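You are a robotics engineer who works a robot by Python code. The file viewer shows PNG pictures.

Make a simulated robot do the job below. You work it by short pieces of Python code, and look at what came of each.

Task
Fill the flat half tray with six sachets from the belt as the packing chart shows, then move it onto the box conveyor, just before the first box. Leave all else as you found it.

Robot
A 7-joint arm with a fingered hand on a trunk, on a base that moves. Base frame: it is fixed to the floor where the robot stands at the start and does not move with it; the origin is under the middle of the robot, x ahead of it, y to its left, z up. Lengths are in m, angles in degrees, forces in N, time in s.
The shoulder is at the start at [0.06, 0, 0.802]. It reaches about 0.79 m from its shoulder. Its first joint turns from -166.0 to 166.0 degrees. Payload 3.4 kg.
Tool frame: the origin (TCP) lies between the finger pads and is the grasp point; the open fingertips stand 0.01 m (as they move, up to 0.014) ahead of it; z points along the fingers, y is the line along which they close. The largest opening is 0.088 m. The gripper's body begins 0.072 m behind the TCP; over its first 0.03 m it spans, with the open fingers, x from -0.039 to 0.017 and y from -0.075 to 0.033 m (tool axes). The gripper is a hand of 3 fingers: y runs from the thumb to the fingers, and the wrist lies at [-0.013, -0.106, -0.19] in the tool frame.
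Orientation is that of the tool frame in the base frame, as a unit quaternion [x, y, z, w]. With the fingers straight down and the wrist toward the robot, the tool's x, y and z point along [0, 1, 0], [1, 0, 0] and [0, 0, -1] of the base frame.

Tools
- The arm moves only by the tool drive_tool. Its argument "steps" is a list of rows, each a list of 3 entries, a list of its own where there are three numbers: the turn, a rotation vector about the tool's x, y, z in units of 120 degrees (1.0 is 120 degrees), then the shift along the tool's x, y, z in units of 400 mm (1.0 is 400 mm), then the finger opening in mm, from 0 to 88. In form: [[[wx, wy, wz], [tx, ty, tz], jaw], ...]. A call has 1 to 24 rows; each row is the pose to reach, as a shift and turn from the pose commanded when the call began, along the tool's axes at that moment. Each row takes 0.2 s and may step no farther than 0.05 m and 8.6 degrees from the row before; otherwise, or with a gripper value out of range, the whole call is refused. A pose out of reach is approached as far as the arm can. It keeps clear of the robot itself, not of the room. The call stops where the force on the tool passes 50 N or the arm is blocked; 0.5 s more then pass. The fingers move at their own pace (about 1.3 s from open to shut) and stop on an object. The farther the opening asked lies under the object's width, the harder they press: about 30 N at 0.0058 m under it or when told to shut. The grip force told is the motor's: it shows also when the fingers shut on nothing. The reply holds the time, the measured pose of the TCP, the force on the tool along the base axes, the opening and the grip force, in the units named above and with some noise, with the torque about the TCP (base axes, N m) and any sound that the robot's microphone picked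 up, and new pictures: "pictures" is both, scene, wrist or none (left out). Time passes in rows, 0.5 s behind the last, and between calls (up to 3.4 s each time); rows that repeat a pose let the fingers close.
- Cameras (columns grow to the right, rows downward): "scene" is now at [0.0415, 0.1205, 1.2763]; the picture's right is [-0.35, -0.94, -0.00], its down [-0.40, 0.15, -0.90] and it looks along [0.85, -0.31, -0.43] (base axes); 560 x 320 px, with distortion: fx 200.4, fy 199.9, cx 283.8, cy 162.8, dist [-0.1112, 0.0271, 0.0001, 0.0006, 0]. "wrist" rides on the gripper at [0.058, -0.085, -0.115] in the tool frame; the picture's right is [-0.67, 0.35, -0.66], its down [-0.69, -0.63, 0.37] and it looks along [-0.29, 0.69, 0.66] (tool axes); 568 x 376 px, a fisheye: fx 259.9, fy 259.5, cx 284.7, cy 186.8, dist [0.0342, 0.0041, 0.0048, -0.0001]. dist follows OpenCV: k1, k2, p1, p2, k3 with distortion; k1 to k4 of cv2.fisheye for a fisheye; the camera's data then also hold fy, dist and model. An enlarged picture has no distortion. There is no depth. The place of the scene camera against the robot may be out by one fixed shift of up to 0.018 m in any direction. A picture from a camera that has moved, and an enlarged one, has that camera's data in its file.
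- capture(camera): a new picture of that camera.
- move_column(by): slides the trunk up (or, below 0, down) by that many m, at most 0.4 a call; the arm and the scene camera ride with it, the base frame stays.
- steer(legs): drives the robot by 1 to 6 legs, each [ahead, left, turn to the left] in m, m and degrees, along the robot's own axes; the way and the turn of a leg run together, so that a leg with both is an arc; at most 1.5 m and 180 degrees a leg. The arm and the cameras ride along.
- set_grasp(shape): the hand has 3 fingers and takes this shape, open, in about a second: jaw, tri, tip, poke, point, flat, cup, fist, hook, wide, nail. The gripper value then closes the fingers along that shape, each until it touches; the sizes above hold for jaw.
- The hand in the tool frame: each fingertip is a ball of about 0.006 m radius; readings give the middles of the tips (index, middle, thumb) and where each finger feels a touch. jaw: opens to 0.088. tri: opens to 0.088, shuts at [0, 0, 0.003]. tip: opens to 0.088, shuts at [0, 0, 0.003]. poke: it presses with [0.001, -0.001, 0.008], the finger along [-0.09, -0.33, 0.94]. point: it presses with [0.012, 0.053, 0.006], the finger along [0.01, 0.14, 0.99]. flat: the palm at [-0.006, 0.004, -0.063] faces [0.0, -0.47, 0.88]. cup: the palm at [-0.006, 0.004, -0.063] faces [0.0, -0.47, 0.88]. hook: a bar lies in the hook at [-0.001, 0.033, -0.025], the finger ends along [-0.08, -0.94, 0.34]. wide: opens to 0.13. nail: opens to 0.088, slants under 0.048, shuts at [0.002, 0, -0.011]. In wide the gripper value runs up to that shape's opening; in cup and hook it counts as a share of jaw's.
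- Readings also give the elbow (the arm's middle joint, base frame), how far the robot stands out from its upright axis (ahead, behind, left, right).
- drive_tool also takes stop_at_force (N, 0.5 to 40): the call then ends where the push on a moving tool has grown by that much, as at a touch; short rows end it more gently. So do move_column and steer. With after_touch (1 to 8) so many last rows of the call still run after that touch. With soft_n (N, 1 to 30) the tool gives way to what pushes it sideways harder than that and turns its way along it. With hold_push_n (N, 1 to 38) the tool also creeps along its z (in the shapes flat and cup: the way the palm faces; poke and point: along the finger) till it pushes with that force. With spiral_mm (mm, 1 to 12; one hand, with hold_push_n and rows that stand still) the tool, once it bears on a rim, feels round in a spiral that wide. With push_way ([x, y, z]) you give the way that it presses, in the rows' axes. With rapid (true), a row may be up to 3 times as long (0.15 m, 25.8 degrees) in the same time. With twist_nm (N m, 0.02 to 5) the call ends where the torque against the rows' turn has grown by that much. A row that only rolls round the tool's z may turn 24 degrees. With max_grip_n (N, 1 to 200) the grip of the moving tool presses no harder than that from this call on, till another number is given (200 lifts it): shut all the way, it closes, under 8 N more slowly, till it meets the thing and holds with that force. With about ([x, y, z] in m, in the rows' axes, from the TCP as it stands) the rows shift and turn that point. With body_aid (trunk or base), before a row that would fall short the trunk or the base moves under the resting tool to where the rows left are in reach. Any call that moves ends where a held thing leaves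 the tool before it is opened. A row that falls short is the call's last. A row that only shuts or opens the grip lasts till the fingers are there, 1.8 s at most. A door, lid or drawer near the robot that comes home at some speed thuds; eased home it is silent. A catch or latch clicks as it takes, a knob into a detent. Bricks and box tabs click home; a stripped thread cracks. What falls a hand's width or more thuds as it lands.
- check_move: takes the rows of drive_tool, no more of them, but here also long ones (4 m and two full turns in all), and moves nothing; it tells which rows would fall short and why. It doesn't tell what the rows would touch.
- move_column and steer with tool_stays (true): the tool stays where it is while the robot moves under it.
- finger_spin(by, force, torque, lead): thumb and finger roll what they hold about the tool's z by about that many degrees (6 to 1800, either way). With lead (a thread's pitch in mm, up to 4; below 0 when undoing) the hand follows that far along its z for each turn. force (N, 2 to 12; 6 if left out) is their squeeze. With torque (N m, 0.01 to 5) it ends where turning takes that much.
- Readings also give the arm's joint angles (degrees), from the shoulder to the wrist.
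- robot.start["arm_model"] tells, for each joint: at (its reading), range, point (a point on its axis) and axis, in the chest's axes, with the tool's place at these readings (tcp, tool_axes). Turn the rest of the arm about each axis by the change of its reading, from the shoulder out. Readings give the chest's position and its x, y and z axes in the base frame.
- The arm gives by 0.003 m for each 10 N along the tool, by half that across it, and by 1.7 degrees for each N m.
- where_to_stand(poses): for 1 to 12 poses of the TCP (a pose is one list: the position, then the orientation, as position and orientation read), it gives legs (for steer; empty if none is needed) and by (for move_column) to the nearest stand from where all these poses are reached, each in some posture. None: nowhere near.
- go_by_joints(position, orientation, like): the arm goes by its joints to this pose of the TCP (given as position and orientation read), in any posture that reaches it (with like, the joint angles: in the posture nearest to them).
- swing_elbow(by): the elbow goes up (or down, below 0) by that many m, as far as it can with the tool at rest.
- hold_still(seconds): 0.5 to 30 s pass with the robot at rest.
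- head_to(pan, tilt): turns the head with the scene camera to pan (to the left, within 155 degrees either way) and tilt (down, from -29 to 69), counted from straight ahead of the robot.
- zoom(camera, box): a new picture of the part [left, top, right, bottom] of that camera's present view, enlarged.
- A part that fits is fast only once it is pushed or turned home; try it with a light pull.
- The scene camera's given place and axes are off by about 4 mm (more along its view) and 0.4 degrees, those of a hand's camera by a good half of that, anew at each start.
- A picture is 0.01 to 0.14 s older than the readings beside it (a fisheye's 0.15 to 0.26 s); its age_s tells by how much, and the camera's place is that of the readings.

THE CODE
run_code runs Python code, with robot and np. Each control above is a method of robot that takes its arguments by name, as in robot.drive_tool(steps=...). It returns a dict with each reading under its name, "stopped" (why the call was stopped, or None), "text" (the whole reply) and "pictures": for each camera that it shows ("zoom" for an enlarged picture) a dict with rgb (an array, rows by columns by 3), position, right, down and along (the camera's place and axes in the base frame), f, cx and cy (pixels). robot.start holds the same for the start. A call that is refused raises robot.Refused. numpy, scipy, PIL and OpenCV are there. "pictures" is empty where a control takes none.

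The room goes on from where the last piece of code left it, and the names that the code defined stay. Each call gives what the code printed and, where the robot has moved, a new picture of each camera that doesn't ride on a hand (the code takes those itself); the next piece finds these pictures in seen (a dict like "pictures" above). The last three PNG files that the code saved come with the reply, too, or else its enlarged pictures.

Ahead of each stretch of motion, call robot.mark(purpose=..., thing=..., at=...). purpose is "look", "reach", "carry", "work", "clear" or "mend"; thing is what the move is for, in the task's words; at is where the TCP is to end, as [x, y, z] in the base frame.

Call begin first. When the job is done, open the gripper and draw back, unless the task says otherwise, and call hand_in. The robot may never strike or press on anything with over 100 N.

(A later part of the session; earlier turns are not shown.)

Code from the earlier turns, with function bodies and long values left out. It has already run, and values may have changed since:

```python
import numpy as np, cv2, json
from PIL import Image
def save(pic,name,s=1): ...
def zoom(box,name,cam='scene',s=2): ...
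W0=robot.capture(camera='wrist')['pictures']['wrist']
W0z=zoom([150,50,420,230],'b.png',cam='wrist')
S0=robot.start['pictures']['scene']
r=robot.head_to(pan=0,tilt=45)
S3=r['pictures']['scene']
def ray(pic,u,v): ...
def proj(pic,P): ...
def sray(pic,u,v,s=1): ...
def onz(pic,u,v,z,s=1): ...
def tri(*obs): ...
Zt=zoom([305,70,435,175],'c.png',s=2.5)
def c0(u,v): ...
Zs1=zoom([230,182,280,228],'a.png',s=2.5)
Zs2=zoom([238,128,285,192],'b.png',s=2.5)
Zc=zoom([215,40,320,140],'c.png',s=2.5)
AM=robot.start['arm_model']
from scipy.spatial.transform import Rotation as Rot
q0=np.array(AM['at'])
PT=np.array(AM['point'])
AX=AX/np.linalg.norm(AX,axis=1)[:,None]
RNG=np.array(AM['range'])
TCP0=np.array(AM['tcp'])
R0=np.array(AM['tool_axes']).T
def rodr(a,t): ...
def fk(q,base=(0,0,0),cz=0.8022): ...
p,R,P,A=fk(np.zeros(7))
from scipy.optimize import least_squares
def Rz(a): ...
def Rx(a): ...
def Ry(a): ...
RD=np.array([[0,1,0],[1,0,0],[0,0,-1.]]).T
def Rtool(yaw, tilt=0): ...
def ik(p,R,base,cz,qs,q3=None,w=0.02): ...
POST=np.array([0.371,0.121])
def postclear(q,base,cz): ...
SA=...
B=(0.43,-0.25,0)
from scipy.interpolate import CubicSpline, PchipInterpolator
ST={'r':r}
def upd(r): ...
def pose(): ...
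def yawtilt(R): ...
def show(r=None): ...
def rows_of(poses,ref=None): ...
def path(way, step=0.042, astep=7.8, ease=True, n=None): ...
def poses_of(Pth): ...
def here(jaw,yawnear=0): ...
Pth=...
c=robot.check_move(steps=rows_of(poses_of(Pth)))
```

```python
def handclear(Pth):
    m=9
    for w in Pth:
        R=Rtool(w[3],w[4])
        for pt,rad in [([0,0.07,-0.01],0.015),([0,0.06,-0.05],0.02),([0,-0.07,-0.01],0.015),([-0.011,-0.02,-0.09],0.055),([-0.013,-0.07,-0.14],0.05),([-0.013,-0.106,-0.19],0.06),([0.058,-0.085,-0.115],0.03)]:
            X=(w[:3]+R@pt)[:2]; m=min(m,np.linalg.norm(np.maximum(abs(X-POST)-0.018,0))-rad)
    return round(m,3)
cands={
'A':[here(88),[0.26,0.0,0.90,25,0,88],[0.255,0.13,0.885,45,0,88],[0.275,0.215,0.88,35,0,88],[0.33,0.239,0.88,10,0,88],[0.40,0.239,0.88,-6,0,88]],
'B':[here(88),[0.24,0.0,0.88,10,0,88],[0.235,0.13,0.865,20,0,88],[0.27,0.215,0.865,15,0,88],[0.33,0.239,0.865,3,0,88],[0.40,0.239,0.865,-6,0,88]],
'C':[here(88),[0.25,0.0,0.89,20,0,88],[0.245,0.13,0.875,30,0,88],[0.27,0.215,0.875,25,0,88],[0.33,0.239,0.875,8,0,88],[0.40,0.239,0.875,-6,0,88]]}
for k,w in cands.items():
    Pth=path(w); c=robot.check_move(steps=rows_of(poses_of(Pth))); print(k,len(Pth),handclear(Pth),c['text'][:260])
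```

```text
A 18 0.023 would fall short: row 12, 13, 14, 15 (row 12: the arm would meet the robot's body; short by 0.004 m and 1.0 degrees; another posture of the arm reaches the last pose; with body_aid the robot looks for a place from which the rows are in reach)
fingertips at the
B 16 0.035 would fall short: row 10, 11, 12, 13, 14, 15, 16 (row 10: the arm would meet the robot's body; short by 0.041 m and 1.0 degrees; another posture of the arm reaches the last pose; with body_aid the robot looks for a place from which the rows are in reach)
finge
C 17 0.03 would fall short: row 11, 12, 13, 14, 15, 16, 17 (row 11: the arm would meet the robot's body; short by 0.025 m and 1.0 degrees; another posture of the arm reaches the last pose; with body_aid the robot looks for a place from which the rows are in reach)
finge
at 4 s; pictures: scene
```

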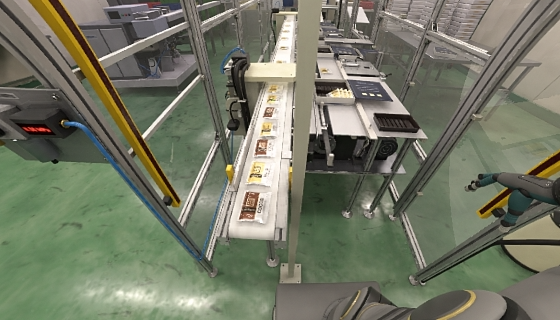

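```python
def simq(Pth,q,base,cz,wt=None):
    q=np.array(q,float); out=[]
    for w in Pth:
        p,R=w[:3],Rtool(w[3],w[4])
        for it in range(8):
            pp,RR,P,A=fk(q,base,cz)
            J=np.vstack([np.cross(A,pp-P).T,A.T]); e=np.r_[p-pp,Rot.from_matrix(R@RR.T).as_rotvec()]
            q=q+np.degrees(np.linalg.pinv(J)@e)*(0.5 if it<4 else 1)
        out.append(q.copy())
    return np.array(out)
cands.update({
'D':[here(88),[0.265,0.0,0.92,35,0,88],[0.26,0.13,0.92,60,0,88],[0.285,0.225,0.91,50,0,88],[0.345,0.245,0.90,22,0,88],[0.41,0.239,0.88,-6,0,88]],
'E':[here(88),[0.26,0.0,0.95,25,0,88],[0.25,0.13,0.95,45,0,88],[0.275,0.22,0.94,35,0,88],[0.34,0.243,0.92,12,0,88],[0.41,0.239,0.88,-6,0,88]],
'F':[here(88),[0.25,0.0,0.93,25,0,88],[0.25,0.13,0.92,50,0,88],[0.275,0.23,0.91,45,0,88],[0.345,0.255,0.90,20,0,88],[0.41,0.239,0.88,-6,0,88]]})
for k in 'ADEF':
    Pth=path(cands[k]); c=robot.check_move(steps=rows_of(poses_of(Pth))); print(k,len(Pth),handclear(Pth),c['text'][:160])
    Q=simq(Pth,r['joint angles'],(0,0,0),0.8022)
    for i in range(3,len(Q),2): print('   ',i+1,Q[i].round(0),fk(Q[i])[2][3].round(2),postclear(Q[i],(0,0,0),0.8022))
```

```text
A 18 0.023 would fall short: row 12, 13, 14, 15 (row 12: the arm would meet the robot's body; short by 0.004 m and 1.0 degrees; another posture of the arm reaches the last
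    4 [ 39. -39.  -9. 121.  26.  79. -61.] [-0.05  0.08  1.03] [0.31  0.311 0.231 0.258]
    6 [ 35. -48.  -0. 127.  31.  80. -57.] [-0.08  0.1   1.  ] [0.31  0.258 0.158 0.22 ]
    8 [ 28. -52.   8. 130.  37.  80. -56.] [-0.1   0.09  0.99] [0.31  0.211 0.106 0.204]
    10 [ 23. -53.  20. 130.  45.  78. -53.] [-0.11  0.08  0.99] [0.31  0.171 0.098 0.199]
    12 [ 28. -54.  37. 124.  50.  71. -34.] [-0.1   0.11  0.98] [0.31  0.158 0.109 0.196]
    14 [ 38. -56.  47. 117.  49.  69. -17.] [-0.08  0.15  0.97] [0.31  0.151 0.108 0.192]
    16 [ 51. -57.  55. 109.  48.  69.  -3.] [-0.05  0.18  0.96] [0.31  0.135 0.099 0.178]
    18 [ 66. -57.  63.  98.  47.  70.   7.] [0.   0.2  0.96] [0.309 0.115 0.099 0.17 ]
D 21 0.026 would fall short: row 10, 11, 12 (row 10: the arm would meet the robot's body; short by 0.019 m and 3.0 degrees; another posture of the arm reaches the last pos
    4 [ 37. -36. -11. 117.  27.  82. -65.] [-0.04  0.07  1.03] [0.31  0.314 0.232 0.266]
    6 [ 32. -42.  -3. 121.  31.  84. -63.] [-0.07  0.08  1.02] [0.31  0.261 0.158 0.228]
    8 [ 25. -44.   4. 122.  37.  86. -64.] [-0.08  0.07  1.01] [0.31  0.211 0.107 0.206]
    10 [ 19. -42.  12. 121.  42.  86. -66.] [-0.08  0.06  1.02] [0.31  0.162 0.093 0.189]
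    12 [ 20. -42.  27. 118.  47.  77. -53.] [-0.08  0.06  1.02] [0.31  0.132 0.098 0.179]
    14 [ 28. -41.  41. 113.  46.  68. -35.] [-0.06  0.09  1.02] [0.31  0.122 0.102 0.174]
    16 [ 38. -43.  50. 109.  44.  65. -20.] [-0.05  0.12  1.01] [0.31  0.117 0.098 0.169]
    18 [ 50. -46.  58. 104.  42.  64.  -6.] [-0.03  0.15  1.  ] [0.31  0.112 0.095 0.166]
    20 [ 63. -50.  66.  98.  41.  66.   8.] [0.   0.18 0.98] [0.31  0.11  0.098 0.167]
E 18 0.025 would fall short: row 10, 11 (row 10: the arm would meet the robot's body; short by 0.04 m and 2.0 degrees; another posture of the arm reaches the last pose; wi
    4 [ 39. -37.  -9. 114.  26.  83. -58.] [-0.04  0.08  1.03] [0.31  0.311 0.23  0.258]
    6 [ 35. -44.  -0. 117.  30.  86. -54.] [-0.07  0.09  1.01] [0.31  0.258 0.157 0.22 ]
    8 [ 29. -48.   8. 118.  36.  88. -52.] [-0.09  0.09  1.  ] [0.31  0.212 0.107 0.206]
    10 [ 25. -49.  18. 116.  43.  87. -48.] [-0.09  0.08  1.  ] [0.31  0.175 0.103 0.204]
    12 [ 31. -50.  35. 111.  47.  79. -30.] [-0.08  0.11  0.99] [0.31  0.159 0.112 0.198]
    14 [ 43. -51.  46. 106.  46.  74. -15.] [-0.06  0.14  0.99] [0.31  0.143 0.107 0.187]
    16 [ 56. -53.  56. 101.  45.  72.  -1.] [-0.02  0.18  0.98] [0.31  0.124 0.099 0.173]
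    18 [ 68. -55.  65.  97.  46.  69.   8.] [0.01 0.2  0.96] [0.308 0.11  0.099 0.168]
F 20 0.033 would fall short: row 10, 11, 12 (row 10: the arm would meet the robot's body; short by 0.015 m and 2.0 degrees; another posture of the arm reaches the last pos
    4 [ 40. -40.  -9. 118.  26.  82. -59.] [-0.05  0.09  1.02] [0.31  0.315 0.233 0.262]
    6 [ 36. -48.  -1. 122.  30.  85. -55.] [-0.08  0.1   1.  ] [0.31  0.264 0.162 0.228]
    8 [ 29. -50.   6. 123.  37.  86. -56.] [-0.09  0.09  1.  ] [0.31  0.22  0.116 0.213]
    10 [ 23. -49.  15. 123.  43.  85. -57.] [-0.1   0.08  1.  ] [0.31  0.177 0.103 0.202]
    12 [ 25. -49.  30. 119.  49.  78. -45.] [-0.09  0.09  1.  ] [0.31  0.153 0.11  0.195]
    14 [ 35. -47.  45. 112.  49.  70. -29.] [-0.07  0.12  1.  ] [0.31  0.133 0.113 0.185]
    16 [ 47. -48.  54. 106.  48.  68. -15.] [-0.04  0.15  0.99] [0.31  0.124 0.107 0.178]
    18 [ 59. -52.  62. 100.  46.  68.  -1.] [-0.01  0.18  0.98] [0.31  0.116 0.103 0.172]
    20 [ 68. -55.  65.  97.  45.  69.   8.] [0.01 0.2  0.96] [0.308 0.11  0.099 0.168]
at 4 s; pictures: scene
```

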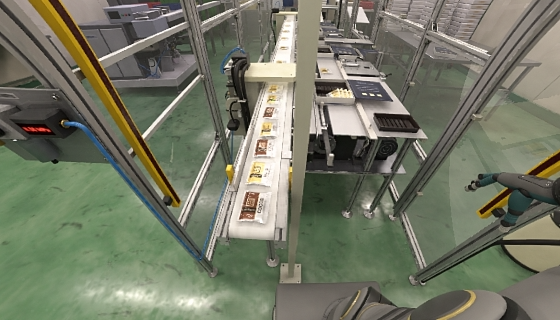

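```python
robot.mark(purpose="reach",thing="butter sachet (1)",at=[0.436,0.239,0.805])
r=upd(robot.move_column(by=0.13)); 
r=upd(robot.set_grasp(shape='wide')); show()
S4=robot.capture(camera='scene')['pictures']['scene']; print(S4['position'])
def box_of(pic,pts,m=6):
    uv=np.array([proj(pic,p) for p in pts]); return [int(uv[:,0].min()-m),int(uv[:,1].min()-m),int(uv[:,0].max()+m),int(uv[:,1].max()+m)]
Zs1b=zoom(box_of(S4,[[0.26,0.19,0.8],[0.38,0.28,0.8]]),'a.png',s=2.5)
Zs2b=zoom(box_of(S4,[[0.38,0.18,0.8],[0.61,0.28,0.8]]),'b.png',s=2.5)
Zcb=zoom(box_of(S4,[[0.7,0.1,0.8],[1.15,0.4,0.95]]),'c.png',s=2.5)
```

```text
t 6.7 stopped None p [ 0.2327 -0.2501  1.0499] yaw/tilt/roll [ 0.  -0.1  0.1] F [0.4, 0.0, -0.8] T [0.0, 0.02, -0.02] w 0.1287 g 0.0
  q [43.0, -17.9, -25.2, 102.9, 27.0, 79.4, -69.8] elbow [0.0165, 0.0243, 1.1897] base [-0.0022, 0.0, 0.0] chest [-0.0018, 0.0006, 0.9303] tips [[0.0051, 0.0704, -0.0118], [-0.0088, 0.0708, -0.0101], [0.0, -0.0704, -0.0127]]
[0.0338 0.1583 1.3706]
at 7 s; pictures: scene, a.png, b.png, c.png
```

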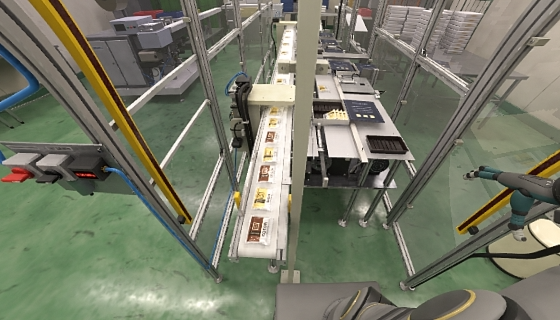

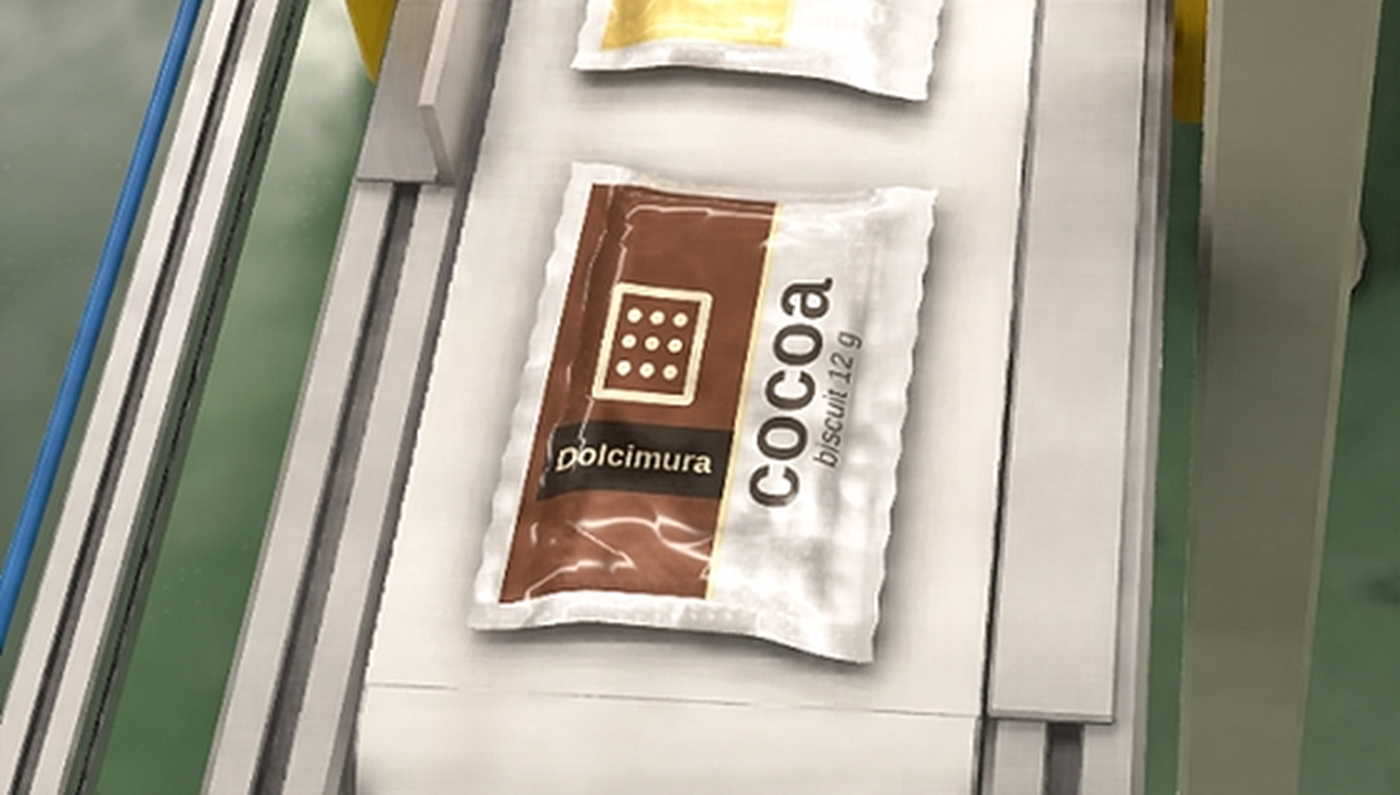

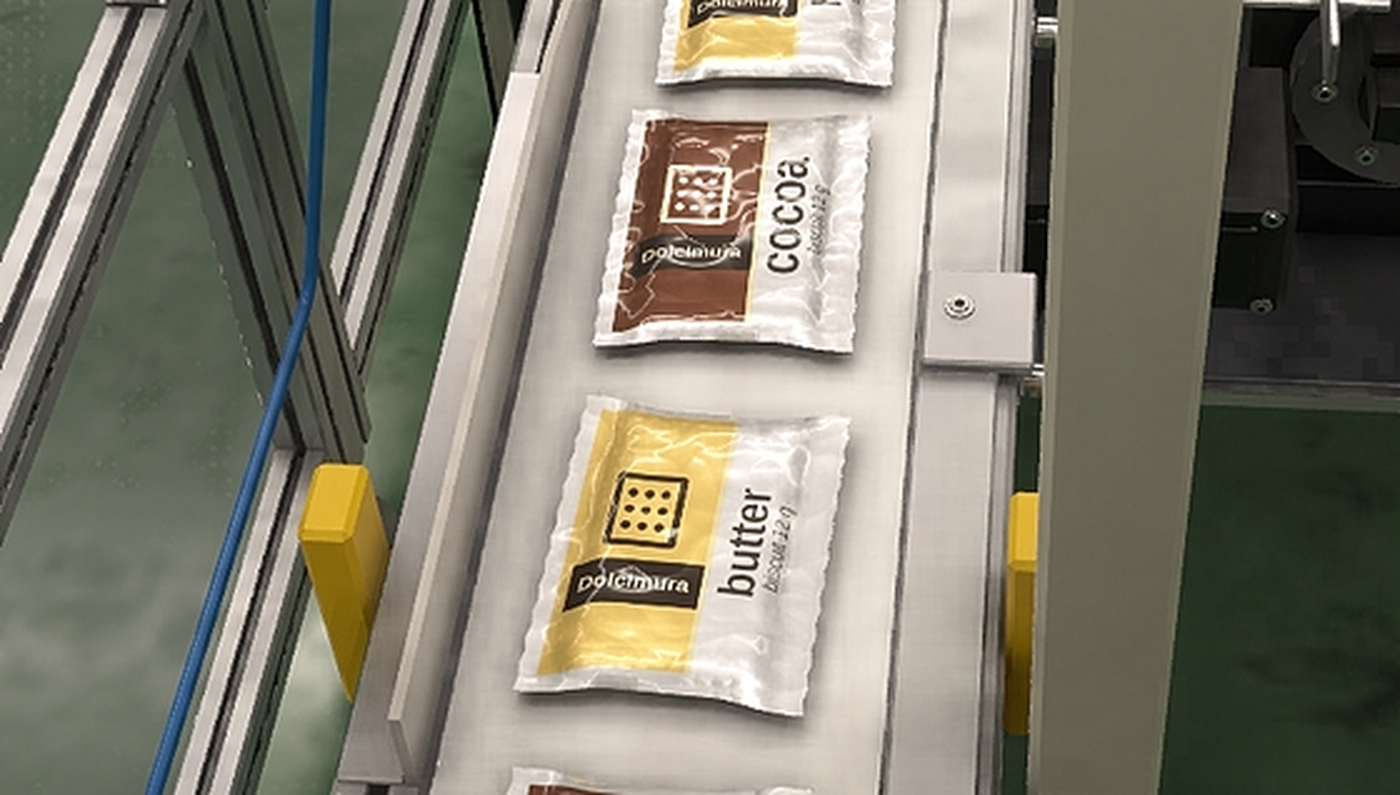

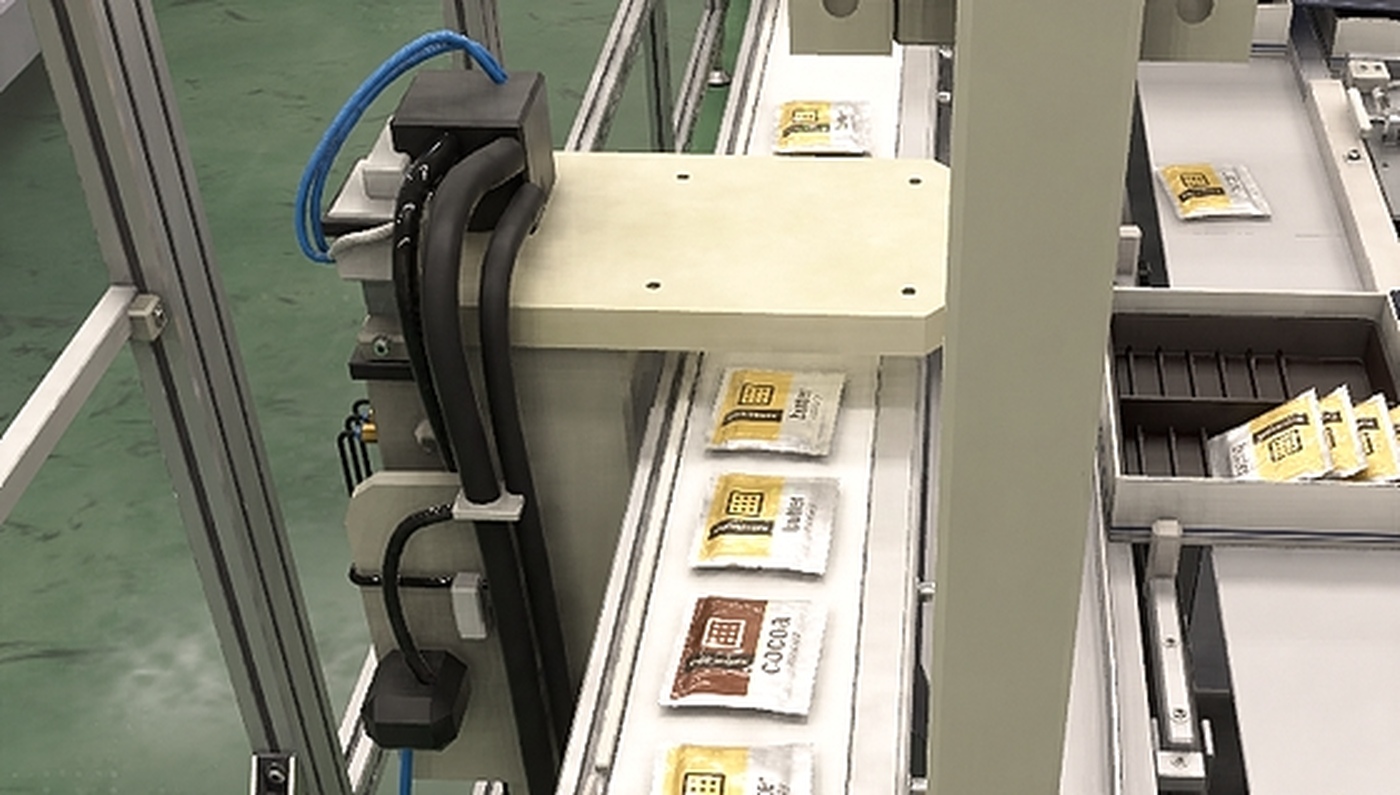

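```python
for k,a,b in [('NL',(385,675),(468,628)),('NR',(900,715),(872,663)),('FR',(987,173),(938,189)),('FL',(533,143),(574,162)),('icon',(626,342),(651,343)),('seamL',(258,744),(366,686)),('seamR',(1035,781),(975,716)),('guide top',(345,55),(426,104)),('rail',(1047,775),(990,712))]:
    print(k,tri((Zs1,*a,2.5),(Zs1b,*b,2.5)))
for k,a,b in [('2NL',(495,696),(514,690)),('2NR',(817,723),(803,716)),('2FR',(874,428),(851,417)),('2FL',(584,406),(589,395)),('icon',(648,514),(646,511)),('3NL',(590,360),(593,346)),('3NR',(874,365),(852,353)),('screw',(991,317),(959,304))]:
    print(k,tri((Zs2,*a,2.5),(Zs2b,*b,2.5)))
for k,a,b in [('hole1',(659,293),(654,285)),('hole2',(886,297),(908,291)),('hole3',(891,218),(914,181)),('corner',(901,316),(923,316)),('cornerlow',(901,354),(923,355)),('6NL',(690,524),(690,568)),('6FR',(826,455),(842,478)),('7NL',(705,432),(705,449))]:
    print(k,tri((Zc,*a,2.5),(Zcb,*b,2.5)))
Zu=zoom([255,10,365,75],'a.png',s=2.5)
save(S0,'b.png',4); Image.open('b.png').crop((600,200,1100,500)).resize((1000,600),Image.LANCZOS).save('b.png')
Zh=zoom([440,140,560,260],'c.png',s=2.5)
```

```text
NL (array([0.2687, 0.271 , 0.8111]), [0.0002, 0.0002])
NR (array([0.2626, 0.1987, 0.811 ]), [0.0, 0.0])
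FR (array([0.3568, 0.1907, 0.8091]), [0.0001, 0.0001])
FL (array([0.3625, 0.2635, 0.8095]), [0.0002, 0.0002])
icon (array([0.321 , 0.2432, 0.8151]), [0.0, 0.0])
seamL (array([0.26  , 0.288 , 0.8076]), [0.0001, 0.0001])
seamR (array([0.2555, 0.1802, 0.8057]), [0.0002, 0.0002])
guide top (array([0.3605, 0.2889, 0.8343]), [0.0002, 0.0002])
rail (array([0.2552, 0.178 , 0.8082]), [0.0003, 0.0003])
2NL (array([0.3837, 0.266 , 0.8103]), [0.0002, 0.0002])
2NR (array([0.3776, 0.1937, 0.8083]), [0.0001, 0.0001])
2FR (array([0.4708, 0.1839, 0.8086]), [0.0001, 0.0001])
2FL (array([0.4771, 0.2566, 0.8101]), [0.0002, 0.0002])
icon (array([0.4335, 0.2362, 0.8168]), [0.0003, 0.0003])
3NL (array([0.4962, 0.2575, 0.808 ]), [0.0002, 0.0002])
3NR (array([0.4919, 0.1843, 0.8103]), [0.0001, 0.0001])
screw (array([0.5087, 0.1544, 0.8116]), [0.0001, 0.0001])
hole1 (array([1.0393, 0.2703, 0.8654]), [0.0003, 0.0003])
hole2 (array([1.0305, 0.1216, 0.8662]), [0.0001, 0.0001])
hole3 (array([1.179, 0.114, 0.866]), [0.0, 0.0])
corner (array([1.0043, 0.1131, 0.8642]), [0.0004, 0.0004])
cornerlow (array([1.004 , 0.1123, 0.8399]), [0.0005, 0.0005])
6NL (array([0.8301, 0.2396, 0.8127]), [0.0002, 0.0002])
6FR (array([0.9136, 0.1603, 0.8145]), [0.0004, 0.0004])
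7NL (array([0.9383, 0.2372, 0.8177]), [0.0, 0.0])
at 7 s; pictures: a.png, b.png, c.png
```

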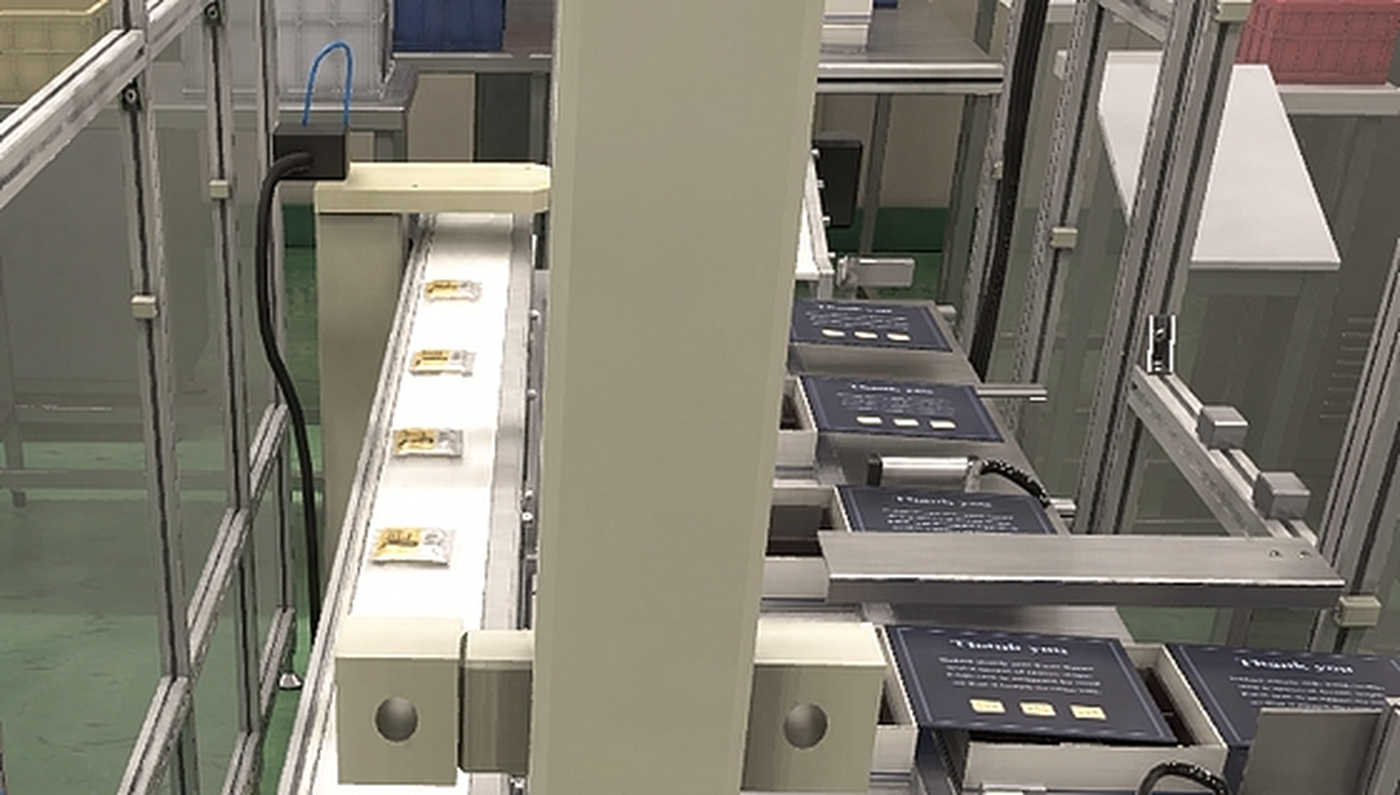

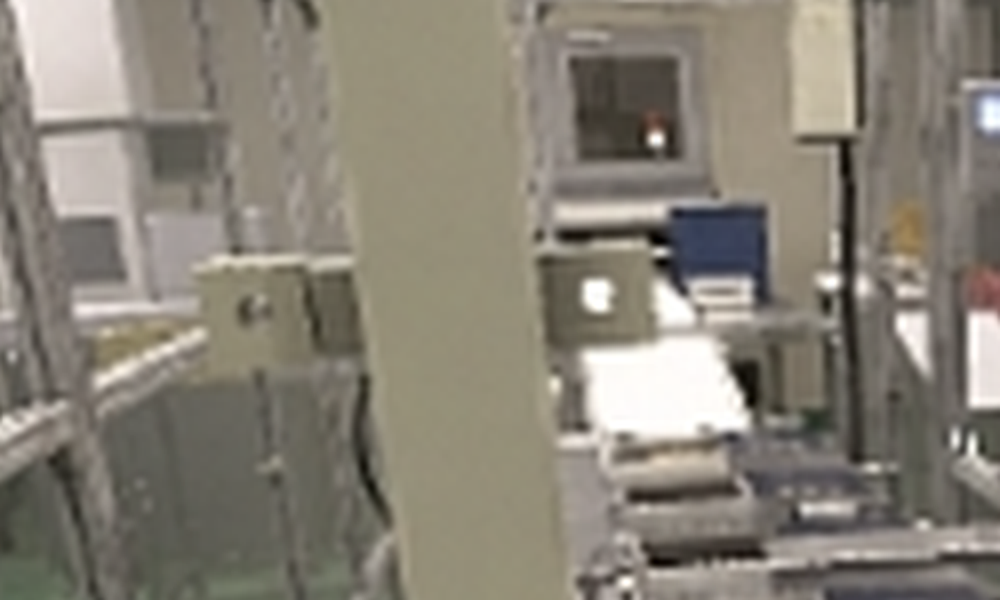

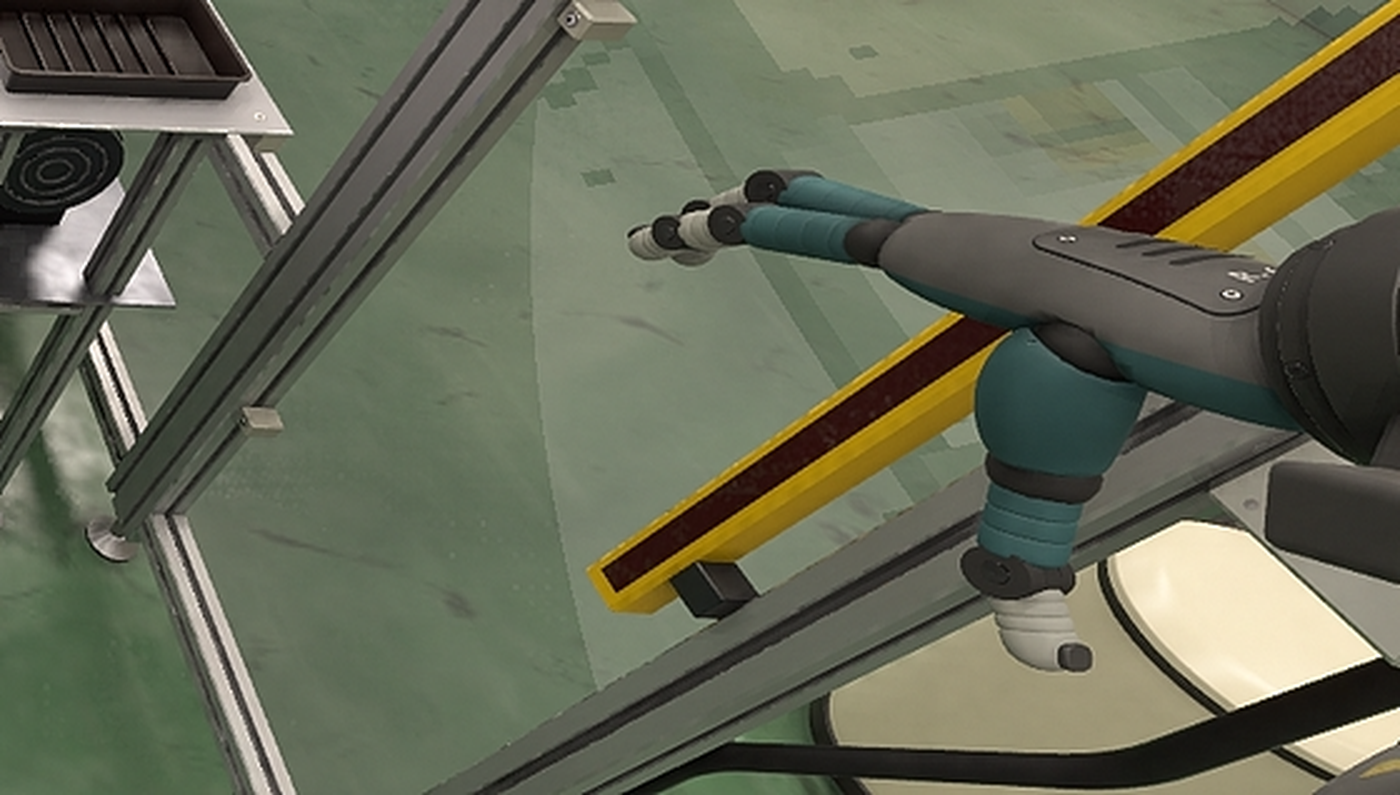

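```python
print(tri((S0,1200+255,400+307,8),(Zu,396,719,2.5)),tri((S0,1200+597,400+295,8),(Zu,805,724,2.5)))
print(tri((S0,1200+203,400+378,8),(Zu,340,784,2.5)))
cz=0.9303; b0=(0,0,0); qn=np.array(ST['r']['joint angles'])
def jl(qa,qb,base,cz,n=9):
    for t in np.linspace(0,1,n):
        q=qa+(qb-qa)*t; p,R,P,A=fk(q,base,cz); tip=p+R@[0,0.075,-0.01]
        print('  ',p.round(3),np.round(yawtilt(R),0),'el',P[3].round(2),postclear(q,base,cz),'tip',np.linalg.norm(np.maximum(abs(tip[:2]-POST)-0.018,0)).round(3))
for pg,yw,q3,s in [([0.245,0.12,0.93],40,0,[-20,-10,0,130,0,60,-20]),([0.27,0.23,0.91],30,0,[-50,0,0,120,0,60,20]),([0.27,0.23,0.91],30,-20,[-50,0,0,120,0,60,20])]:
    q,e=ik(np.array(pg),Rtool(yw),b0,cz,np.array(s,float),q3); print(pg,q.round(0),e); jl(qn,q,b0,cz)
    Pth=path([[*pg,yw,0,108],[0.275,0.235,0.905,28,0,108],[0.34,0.243,0.89,10,0,108],[0.41,0.237,0.87,-6,0,108]])
    Q=simq(Pth,q,b0,cz)
    for i in range(1,len(Q),2): print('   ',i+1,Q[i].round(0),fk(Q[i],b0,cz)[2][3].round(2),postclear(Q[i],b0,cz))
```

```text
(array([0.373 , 0.1582, 1.2546]), [0.001, 0.001]) (array([0.3735, 0.096 , 1.2534]), [0.0003, 0.0003])
(array([0.3766, 0.1685, 1.2429]), [0.0005, 0.0005])
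[0.245, 0.12, 0.93] [-21. -53.  -0. 147.  14.  52. -24.] 7.827106333657229
   [ 0.234 -0.25   1.05 ] [-0. -0.  0.] el [0.01 0.02 1.19] [0.31  0.344 0.373 0.359] tip 0.356
   [ 0.27  -0.203  1.041] [5. 1. 0.] el [-0.    0.03  1.18] [0.31  0.339 0.317 0.311] tip 0.299
   [ 0.296 -0.151  1.03 ] [10.  2. -0.] el [-0.02  0.03  1.18] [0.31  0.318 0.26  0.263] tip 0.24
   [ 0.31  -0.096  1.018] [16.  3. -1.] el [-0.04  0.03  1.17] [0.31  0.283 0.204 0.22 ] tip 0.18
   [ 0.314 -0.043  1.004] [21.  3. -1.] el [-0.06  0.02  1.16] [0.31  0.24  0.151 0.185] tip 0.12
   [0.308 0.007 0.989] [26.  3. -1.] el [-0.08  0.    1.15] [0.31  0.204 0.106 0.165] tip 0.063
   [0.293 0.052 0.973] [31.  2. -1.] el [-0.1  -0.02  1.14] [0.31  0.182 0.078 0.164] tip 0.013
   [0.273 0.09  0.955] [35.  1. -1.] el [-0.11 -0.04  1.13] [0.31  0.175 0.081 0.18 ] tip 0.019
   [0.248 0.121 0.936] [40.  0. -1.] el [-0.11 -0.07  1.12] [0.31  0.185 0.105 0.206] tip 0.056
    2 [-20. -46.  15. 146.  18.  43. -12.] [-0.1  -0.05  1.13] [0.31  0.18  0.11  0.208]
    4 [ -6. -33.  38. 138.  15.  34.   9.] [-0.06  0.01  1.16] [0.31  0.167 0.122 0.207]
    6 [ 18. -27.  58. 129.   6.  33.  28.] [-0.03  0.06  1.17] [0.31  0.14  0.105 0.184]
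    8 [ 52. -25.  87. 119.   0.  34.  44.] [0.02 0.11 1.17] [0.31  0.113 0.097 0.167]
[0.27, 0.23, 0.91] [-53. -29.   0. 139. -23.  37.  38.] 0.00011718095014120131
   [ 0.234 -0.25   1.05 ] [-0. -0.  0.] el [0.01 0.02 1.19] [0.31  0.344 0.373 0.359] tip 0.356
   [ 0.282 -0.205  1.026] [ 2.  3. -5.] el [0.01 0.02 1.19] [0.31  0.328 0.316 0.296] tip 0.306
   [ 0.32  -0.15   1.003] [ 4.  3. -9.] el [-0.    0.01  1.19] [0.31  0.288 0.256 0.23 ] tip 0.249
   [ 0.345 -0.09   0.983] [  6.   2. -12.] el [-0.01 -0.    1.18] [0.31  0.23  0.193 0.162] tip 0.189
   [ 0.359 -0.026  0.964] [  8.   0. -13.] el [-0.01 -0.01  1.18] [0.31  0.16  0.129 0.1  ] tip 0.127
   [0.359 0.041 0.948] [ 11.  -1. -11.] el [-0.01 -0.03  1.18] [0.31  0.101 0.062 0.068] tip 0.065
   [0.345 0.107 0.934] [16. -2. -8.] el [-0.01 -0.04  1.18] [0.31  0.084 0.008 0.091] tip 0.029
   [0.316 0.172 0.921] [22. -2. -4.] el [-0.01 -0.06  1.18] [0.31  0.119 0.05  0.145] tip 0.062
   [0.27 0.23 0.91] [30.  0. -0.] el [ 0.   -0.08  1.18] [0.31  0.17  0.123 0.21 ] tip 0.13
    2 [-46. -19.   6. 134. -30.  36.  53.] [ 0.02 -0.03  1.19] [0.31  0.154 0.113 0.196]
    4 [-39.  -6.   9. 124. -39.  40.  70.] [0.06 0.01 1.19] [0.305 0.126 0.099 0.174]
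    6 [-37.   4.   7. 116. -44.  43.  79.] [0.1  0.04 1.19] [0.261 0.104 0.097 0.166]
[0.27, 0.23, 0.91] [-79. -31. -20. 139. -41.  44.  53.] 0.00020300079305634718
   [ 0.234 -0.25   1.05 ] [-0. -0.  0.] el [0.01 0.02 1.19] [0.31  0.344 0.373 0.359] tip 0.356
   [ 0.277 -0.204  1.023] [ 1.  4. -7.] el [0.   0.01 1.19] [0.31  0.33  0.316 0.297] tip 0.306
   [ 0.31  -0.152  0.999] [  3.   4. -12.] el [-0.01  0.    1.18] [0.31  0.292 0.259 0.232] tip 0.252
   [ 0.333 -0.096  0.977] [  4.   2. -16.] el [-0.01 -0.02  1.18] [0.31  0.232 0.2   0.166] tip 0.195
   [ 0.348 -0.036  0.958] [  6.  -1. -16.] el [-0.01 -0.04  1.18] [0.31  0.162 0.139 0.104] tip 0.135
   [0.352 0.028 0.942] [  9.  -3. -14.] el [-0.   -0.06  1.18] [0.31  0.102 0.075 0.068] tip 0.072
   [0.343 0.096 0.929] [ 14.  -4. -10.] el [ 0.01 -0.08  1.18] [0.31  0.082 0.013 0.089] tip 0.027
   [0.317 0.165 0.918] [21. -3. -5.] el [ 0.03 -0.1   1.17] [0.31  0.118 0.045 0.142] tip 0.054
   [0.27 0.23 0.91] [30.  0. -0.] el [ 0.05 -0.11  1.17] [0.31  0.171 0.123 0.21 ] tip 0.13
    2 [-75. -20. -19. 134. -44.  42.  64.] [ 0.06 -0.06  1.19] [0.31  0.154 0.113 0.196]
    4 [-72.  -6. -22. 124. -44.  42.  73.] [ 0.07 -0.    1.19] [0.297 0.126 0.099 0.174]
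    6 [-69.   5. -25. 116. -41.  41.  77.] [0.09 0.04 1.19] [0.267 0.105 0.097 0.166]
at 7 s; pictures: none, as the robot has not moved
```

```python
POST=np.array([0.375,0.121])
for bA in [(-0.03,-0.15,0),(-0.05,-0.2,0)]:
    p,R,P,A=fk(qn,bA,cz); print(bA,p)
    Pth=path([[*p,0,0,128],[0.28,-0.22,0.98,5,0,120],[0.255,-0.02,0.93,10,0,112],[0.235,0.13,0.91,12,0,108],[0.265,0.22,0.90,8,0,108],[0.33,0.24,0.89,0,0,108],[0.40,0.237,0.875,-6,0,108]])
    print(len(Pth),handclear(Pth))
    Q=simq(Pth,qn,bA,cz)
    for i in range(1,len(Q),2): print('   ',i+1,Pth[i][:3].round(2),Q[i].round(0),(fk(Q[i],bA,cz)[2][3]-[bA[0],bA[1],0]).round(2),postclear(Q[i],bA,cz))
    for q3 in (0,-20):
        pg=[0.25,0.02,0.93]
        q,e=ik(np.array(pg),Rtool(10),bA,cz,np.array([-40,0,0,120,0,60,20.]),q3); print(q.round(0),e); jl(qn,q,bA,cz,5)
        Pth=path([[*pg,10,0,108],[0.235,0.13,0.91,12,0,108],[0.265,0.22,0.90,8,0,108],[0.33,0.24,0.89,0,0,108],[0.40,0.237,0.875,-6,0,108],[0.427,0.237,0.80,-6,0,108]])
        Q=simq(Pth,q,bA,cz)
        for i in list(range(1,len(Q),3))+[len(Q)-1]: print('   ',i+1,Pth[i][:3].round(2),Q[i].round(0),(fk(Q[i],bA,cz)[2][3]-[bA[0],bA[1],0]).round(2),postclear(Q[i],bA,cz))
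```

```text
(-0.03, -0.15, 0) [ 0.2036 -0.4004  1.0502]
21 0.034
    2 [ 0.24 -0.35  1.03] [ 41. -25. -17. 113.  26.  72. -63.] [-0.01  0.04  1.18] [0.413 0.443 0.47  0.449]
    4 [ 0.27 -0.28  1.  ] [ 39. -32.  -6. 124.  26.  64. -55.] [-0.03  0.07  1.17] [0.413 0.423 0.396 0.376]
    6 [ 0.28 -0.21  0.98] [ 37. -42.   5. 135.  29.  59. -47.] [-0.06  0.09  1.15] [0.413 0.378 0.319 0.309]
    8 [ 0.27 -0.13  0.95] [ 33. -52.  16. 142.  34.  58. -37.] [-0.09  0.11  1.12] [0.413 0.32  0.247 0.257]
    10 [ 0.26 -0.05  0.94] [ 28. -61.  30. 145.  40.  58. -25.] [-0.12  0.11  1.08] [0.413 0.272 0.183 0.221]
    12 [0.25 0.03 0.92] [ 25. -65.  45. 141.  47.  58. -12.] [-0.13  0.12  1.06] [0.413 0.237 0.133 0.207]
    14 [0.24 0.11 0.91] [ 28. -66.  58. 131.  51.  58.   0.] [-0.13  0.13  1.05] [0.413 0.224 0.121 0.216]
    16 [0.25 0.19 0.9 ] [ 38. -67.  70. 116.  53.  60.  11.] [-0.1   0.17  1.05] [0.413 0.213 0.121 0.224]
    18 [0.3  0.24 0.89] [ 57. -69.  79.  97.  54.  63.  22.] [-0.04  0.22  1.03] [0.403 0.178 0.111 0.207]
    20 [0.38 0.24 0.88] [ 75. -71.  85.  82.  55.  64.  28.] [0.03 0.25 1.02] [0.355 0.126 0.099 0.173]
[-50. -37.   0. 140. -30.  50.  54.] 0.00014886772312474027
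   [ 0.204 -0.4    1.05 ] [-0. -0.  0.] el [-0.02 -0.13  1.19] [0.413 0.438 0.526 0.505] tip 0.51
   [ 0.272 -0.297  1.008] [  1.   5. -12.] el [-0.04 -0.14  1.18] [0.413 0.433 0.409 0.382] tip 0.401
   [ 0.299 -0.188  0.973] [  0.   1. -16.] el [-0.06 -0.16  1.18] [0.413 0.327 0.297 0.259] tip 0.291
   [ 0.292 -0.082  0.947] [  2.  -3. -11.] el [-0.06 -0.2   1.17] [0.413 0.232 0.196 0.179] tip 0.181
   [0.25 0.02 0.93] [10. -0. -0.] el [-0.05 -0.25  1.16] [0.413 0.238 0.135 0.205] tip 0.077
    2 [0.24 0.08 0.92] [-51. -26.   9. 135. -31.  48.  64.] [ 0.   -0.06  1.18] [0.413 0.229 0.123 0.215]
    5 [0.25 0.19 0.9 ] [-50.   1.  19. 114. -41.  53.  81.] [0.07 0.03 1.19] [0.381 0.211 0.121 0.224]
    8 [0.35 0.24 0.89] [-49.  24.  15.  88. -46.  60.  85.] [0.14 0.11 1.16] [0.285 0.144 0.101 0.186]
    11 [0.43 0.24 0.82] [-46.  39.  11.  78. -50.  54.  86.] [0.19 0.14 1.11] [0.229 0.084 0.097 0.165]
    12 [0.43 0.24 0.8 ] [-46.  40.  10.  79. -51.  52.  88.] [0.19 0.14 1.11] [0.224 0.084 0.097 0.165]
[-79. -40. -20. 140. -48.  61.  69.] 0.00023697633529517874
   [ 0.204 -0.4    1.05 ] [-0. -0.  0.] el [-0.02 -0.13  1.19] [0.413 0.438 0.526 0.505] tip 0.51
   [ 0.261 -0.294  1.004] [  1.   6. -15.] el [-0.04 -0.15  1.18] [0.413 0.438 0.408 0.382] tip 0.397
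   [ 0.283 -0.193  0.967] [ -1.   0. -22.] el [-0.06 -0.19  1.17] [0.413 0.325 0.305 0.262] tip 0.297
   [ 0.284 -0.092  0.942] [  1.  -6. -14.] el [-0.04 -0.25  1.16] [0.413 0.23  0.209 0.182] tip 0.194
   [0.25 0.02 0.93] [10. -0. -0.] el [ 0.02 -0.29  1.15] [0.413 0.238 0.135 0.205] tip 0.077
    2 [0.24 0.08 0.92] [-83. -27. -17. 135. -46.  56.  76.] [ 0.06 -0.09  1.18] [0.413 0.229 0.123 0.215]
    5 [0.25 0.19 0.9 ] [-86.   1. -17. 114. -41.  53.  81.] [0.07 0.03 1.19] [0.382 0.211 0.121 0.224]
    8 [0.35 0.24 0.89] [-77.  24. -20.  88. -30.  54.  76.] [0.1  0.13 1.16] [0.31  0.147 0.101 0.186]
    11 [0.43 0.24 0.82] [-67.  40. -20.  78. -26.  47.  74.] [0.15 0.17 1.11] [0.254 0.094 0.097 0.165]
    12 [0.43 0.24 0.8 ] [-67.  42. -21.  79. -26.  45.  76.] [0.15 0.18 1.1 ] [0.251 0.093 0.097 0.165]
(-0.05, -0.2, 0) [ 0.1836 -0.4504  1.0502]
22 0.034
    2 [ 0.22 -0.4   1.03] [ 41. -25. -16. 112.  25.  72. -62.] [-0.    0.05  1.18] [0.46  0.486 0.522 0.5  ]
    4 [ 0.26 -0.33  1.01] [ 39. -32.  -5. 122.  26.  65. -52.] [-0.02  0.07  1.17] [0.46  0.469 0.445 0.423]
    6 [ 0.28 -0.25  0.99] [ 37. -38.   7. 130.  29.  59. -43.] [-0.05  0.08  1.16] [0.46  0.419 0.366 0.349]
    8 [ 0.28 -0.18  0.97] [ 33. -46.  19. 136.  33.  56. -32.] [-0.07  0.1   1.13] [0.46  0.353 0.289 0.286]
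    10 [ 0.27 -0.1   0.95] [ 29. -53.  32. 139.  38.  54. -21.] [-0.1   0.11  1.11] [0.46  0.298 0.219 0.239]
    12 [ 0.25 -0.02  0.93] [ 28. -56.  47. 136.  43.  53.  -9.] [-0.11  0.12  1.1 ] [0.46  0.254 0.158 0.211]
    14 [0.24 0.06 0.92] [ 31. -58.  61. 127.  46.  53.   3.] [-0.11  0.13  1.08] [0.46  0.229 0.122 0.211]
    16 [0.24 0.14 0.91] [ 39. -60.  73. 113.  48.  56.  13.] [-0.09  0.16  1.07] [0.46  0.222 0.121 0.221]
    18 [0.26 0.22 0.9 ] [ 56. -64.  84.  91.  49.  61.  25.] [-0.04  0.21  1.05] [0.443 0.202 0.123 0.224]
    20 [0.34 0.24 0.89] [ 77. -69.  89.  70.  50.  67.  35.] [0.04 0.24 1.02] [0.372 0.151 0.102 0.189]
    22 [0.4  0.24 0.88] [ 91. -72.  92.  56.  51.  69.  40.] [0.1  0.25 1.01] [0.312 0.115 0.097 0.168]
[-54. -23.   0. 131. -34.  49.  62.] 0.0001483827874038287
   [ 0.184 -0.45   1.05 ] [-0. -0.  0.] el [-0.04 -0.18  1.19] [0.46  0.482 0.58  0.559] tip 0.562
   [ 0.263 -0.352  1.004] [ -0.   5. -13.] el [-0.05 -0.19  1.19] [0.46  0.479 0.465 0.433] tip 0.457
   [ 0.304 -0.237  0.969] [ -2.  -0. -18.] el [-0.05 -0.21  1.19] [0.46  0.363 0.344 0.296] tip 0.343
   [ 0.304 -0.111  0.944] [  0.  -4. -12.] el [-0.04 -0.24  1.18] [0.46  0.243 0.22  0.186] tip 0.212
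   [0.25 0.02 0.93] [10. -0. -0.] el [-0.03 -0.26  1.18] [0.46  0.238 0.135 0.205] tip 0.077
    2 [0.24 0.08 0.92] [-56. -13.   6. 125. -36.  49.  70.] [ 0.04 -0.02  1.19] [0.46  0.229 0.123 0.215]
    5 [0.25 0.19 0.9 ] [-59.  12.  12. 100. -43.  55.  81.] [0.1  0.08 1.18] [0.381 0.211 0.121 0.224]
    8 [0.35 0.24 0.89] [-57.  36.   8.  69. -42.  64.  80.] [0.16 0.15 1.12] [0.293 0.144 0.101 0.186]
    11 [0.43 0.24 0.82] [-52.  52.   5.  54. -42.  60.  78.] [0.2  0.18 1.06] [0.243 0.085 0.097 0.165]
    12 [0.43 0.24 0.8 ] [-52.  54.   5.  55. -43.  59.  79.] [0.2  0.18 1.06] [0.24  0.084 0.097 0.165]
[-79. -25. -20. 131. -45.  55.  70.] 0.00020079445156059676
   [ 0.184 -0.45   1.05 ] [-0. -0.  0.] el [-0.04 -0.18  1.19] [0.46  0.482 0.58  0.559] tip 0.562
   [ 0.256 -0.351  1.001] [ -0.   6. -15.] el [-0.05 -0.2   1.19] [0.46  0.484 0.465 0.435] tip 0.456
   [ 0.295 -0.241  0.964] [ -3.  -1. -21.] el [-0.05 -0.23  1.18] [0.46  0.365 0.35  0.299] tip 0.347
   [ 0.3   -0.117  0.94 ] [ -0.  -6. -13.] el [-0.03 -0.26  1.18] [0.46  0.242 0.228 0.189] tip 0.22
   [0.25 0.02 0.93] [10. -0. -0.] el [ 0.01 -0.28  1.18] [0.46  0.238 0.135 0.205] tip 0.077
    2 [0.24 0.08 0.92] [-83. -14. -17. 125. -43.  52.  76.] [ 0.07 -0.03  1.19] [0.46  0.229 0.123 0.215]
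    5 [0.25 0.19 0.9 ] [-84.  12. -16. 100. -36.  53.  77.] [0.08 0.09 1.18] [0.393 0.211 0.121 0.224]
    8 [0.35 0.24 0.89] [-73.  37. -17.  69. -26.  60.  72.] [0.12 0.17 1.12] [0.312 0.147 0.101 0.186]
    11 [0.43 0.24 0.82] [-63.  53. -17.  55. -22.  56.  71.] [0.17 0.2  1.06] [0.257 0.091 0.097 0.165]
    12 [0.43 0.24 0.8 ] [-63.  55. -17.  55. -22.  54.  72.] [0.17 0.2  1.06] [0.254 0.09  0.097 0.165]
at 7 s; pictures: none, as the robot has not moved
```

```python
r=upd(robot.steer(legs=[[-0.015,-0.17,0]])); show(); print(r['stands out'])
S5=r['pictures']['scene']
Zs2c=zoom(box_of(S5,[[0.26,0.18,0.81],[0.49,0.28,0.81]]),'b.png',s=2.5)
robot.mark(purpose="look",thing="packing chart",at=r['position'])
r=upd(robot.head_to(pan=-70,tilt=5))
S6=r['pictures']['scene']
z=zoom([215,50,345,160],'a.png',s=2.5)
```

```text
t 8.4 stopped None p [ 0.2172 -0.4202  1.0498] yaw/tilt/roll [ 0.  -0.1  0.1] F [-0.9, -1.0, 0.0] T [0.05, -0.02, -0.02] w 0.1289 g 0.1
  q [43.0, -17.9, -25.2, 102.9, 27.0, 79.4, -69.8] elbow [-0.0019, -0.1515, 1.1914] base [-0.0151, -0.1736, 0.1] chest [-0.0159, -0.1719, 0.9307] tips [[0.0047, 0.0697, -0.0122], [-0.0087, 0.0708, -0.011], [0.0002, -0.0705, -0.0129]]
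[0.314, 0.248, 0.263, 0.308]
at 10 s; pictures: scene, b.png, a.png
```

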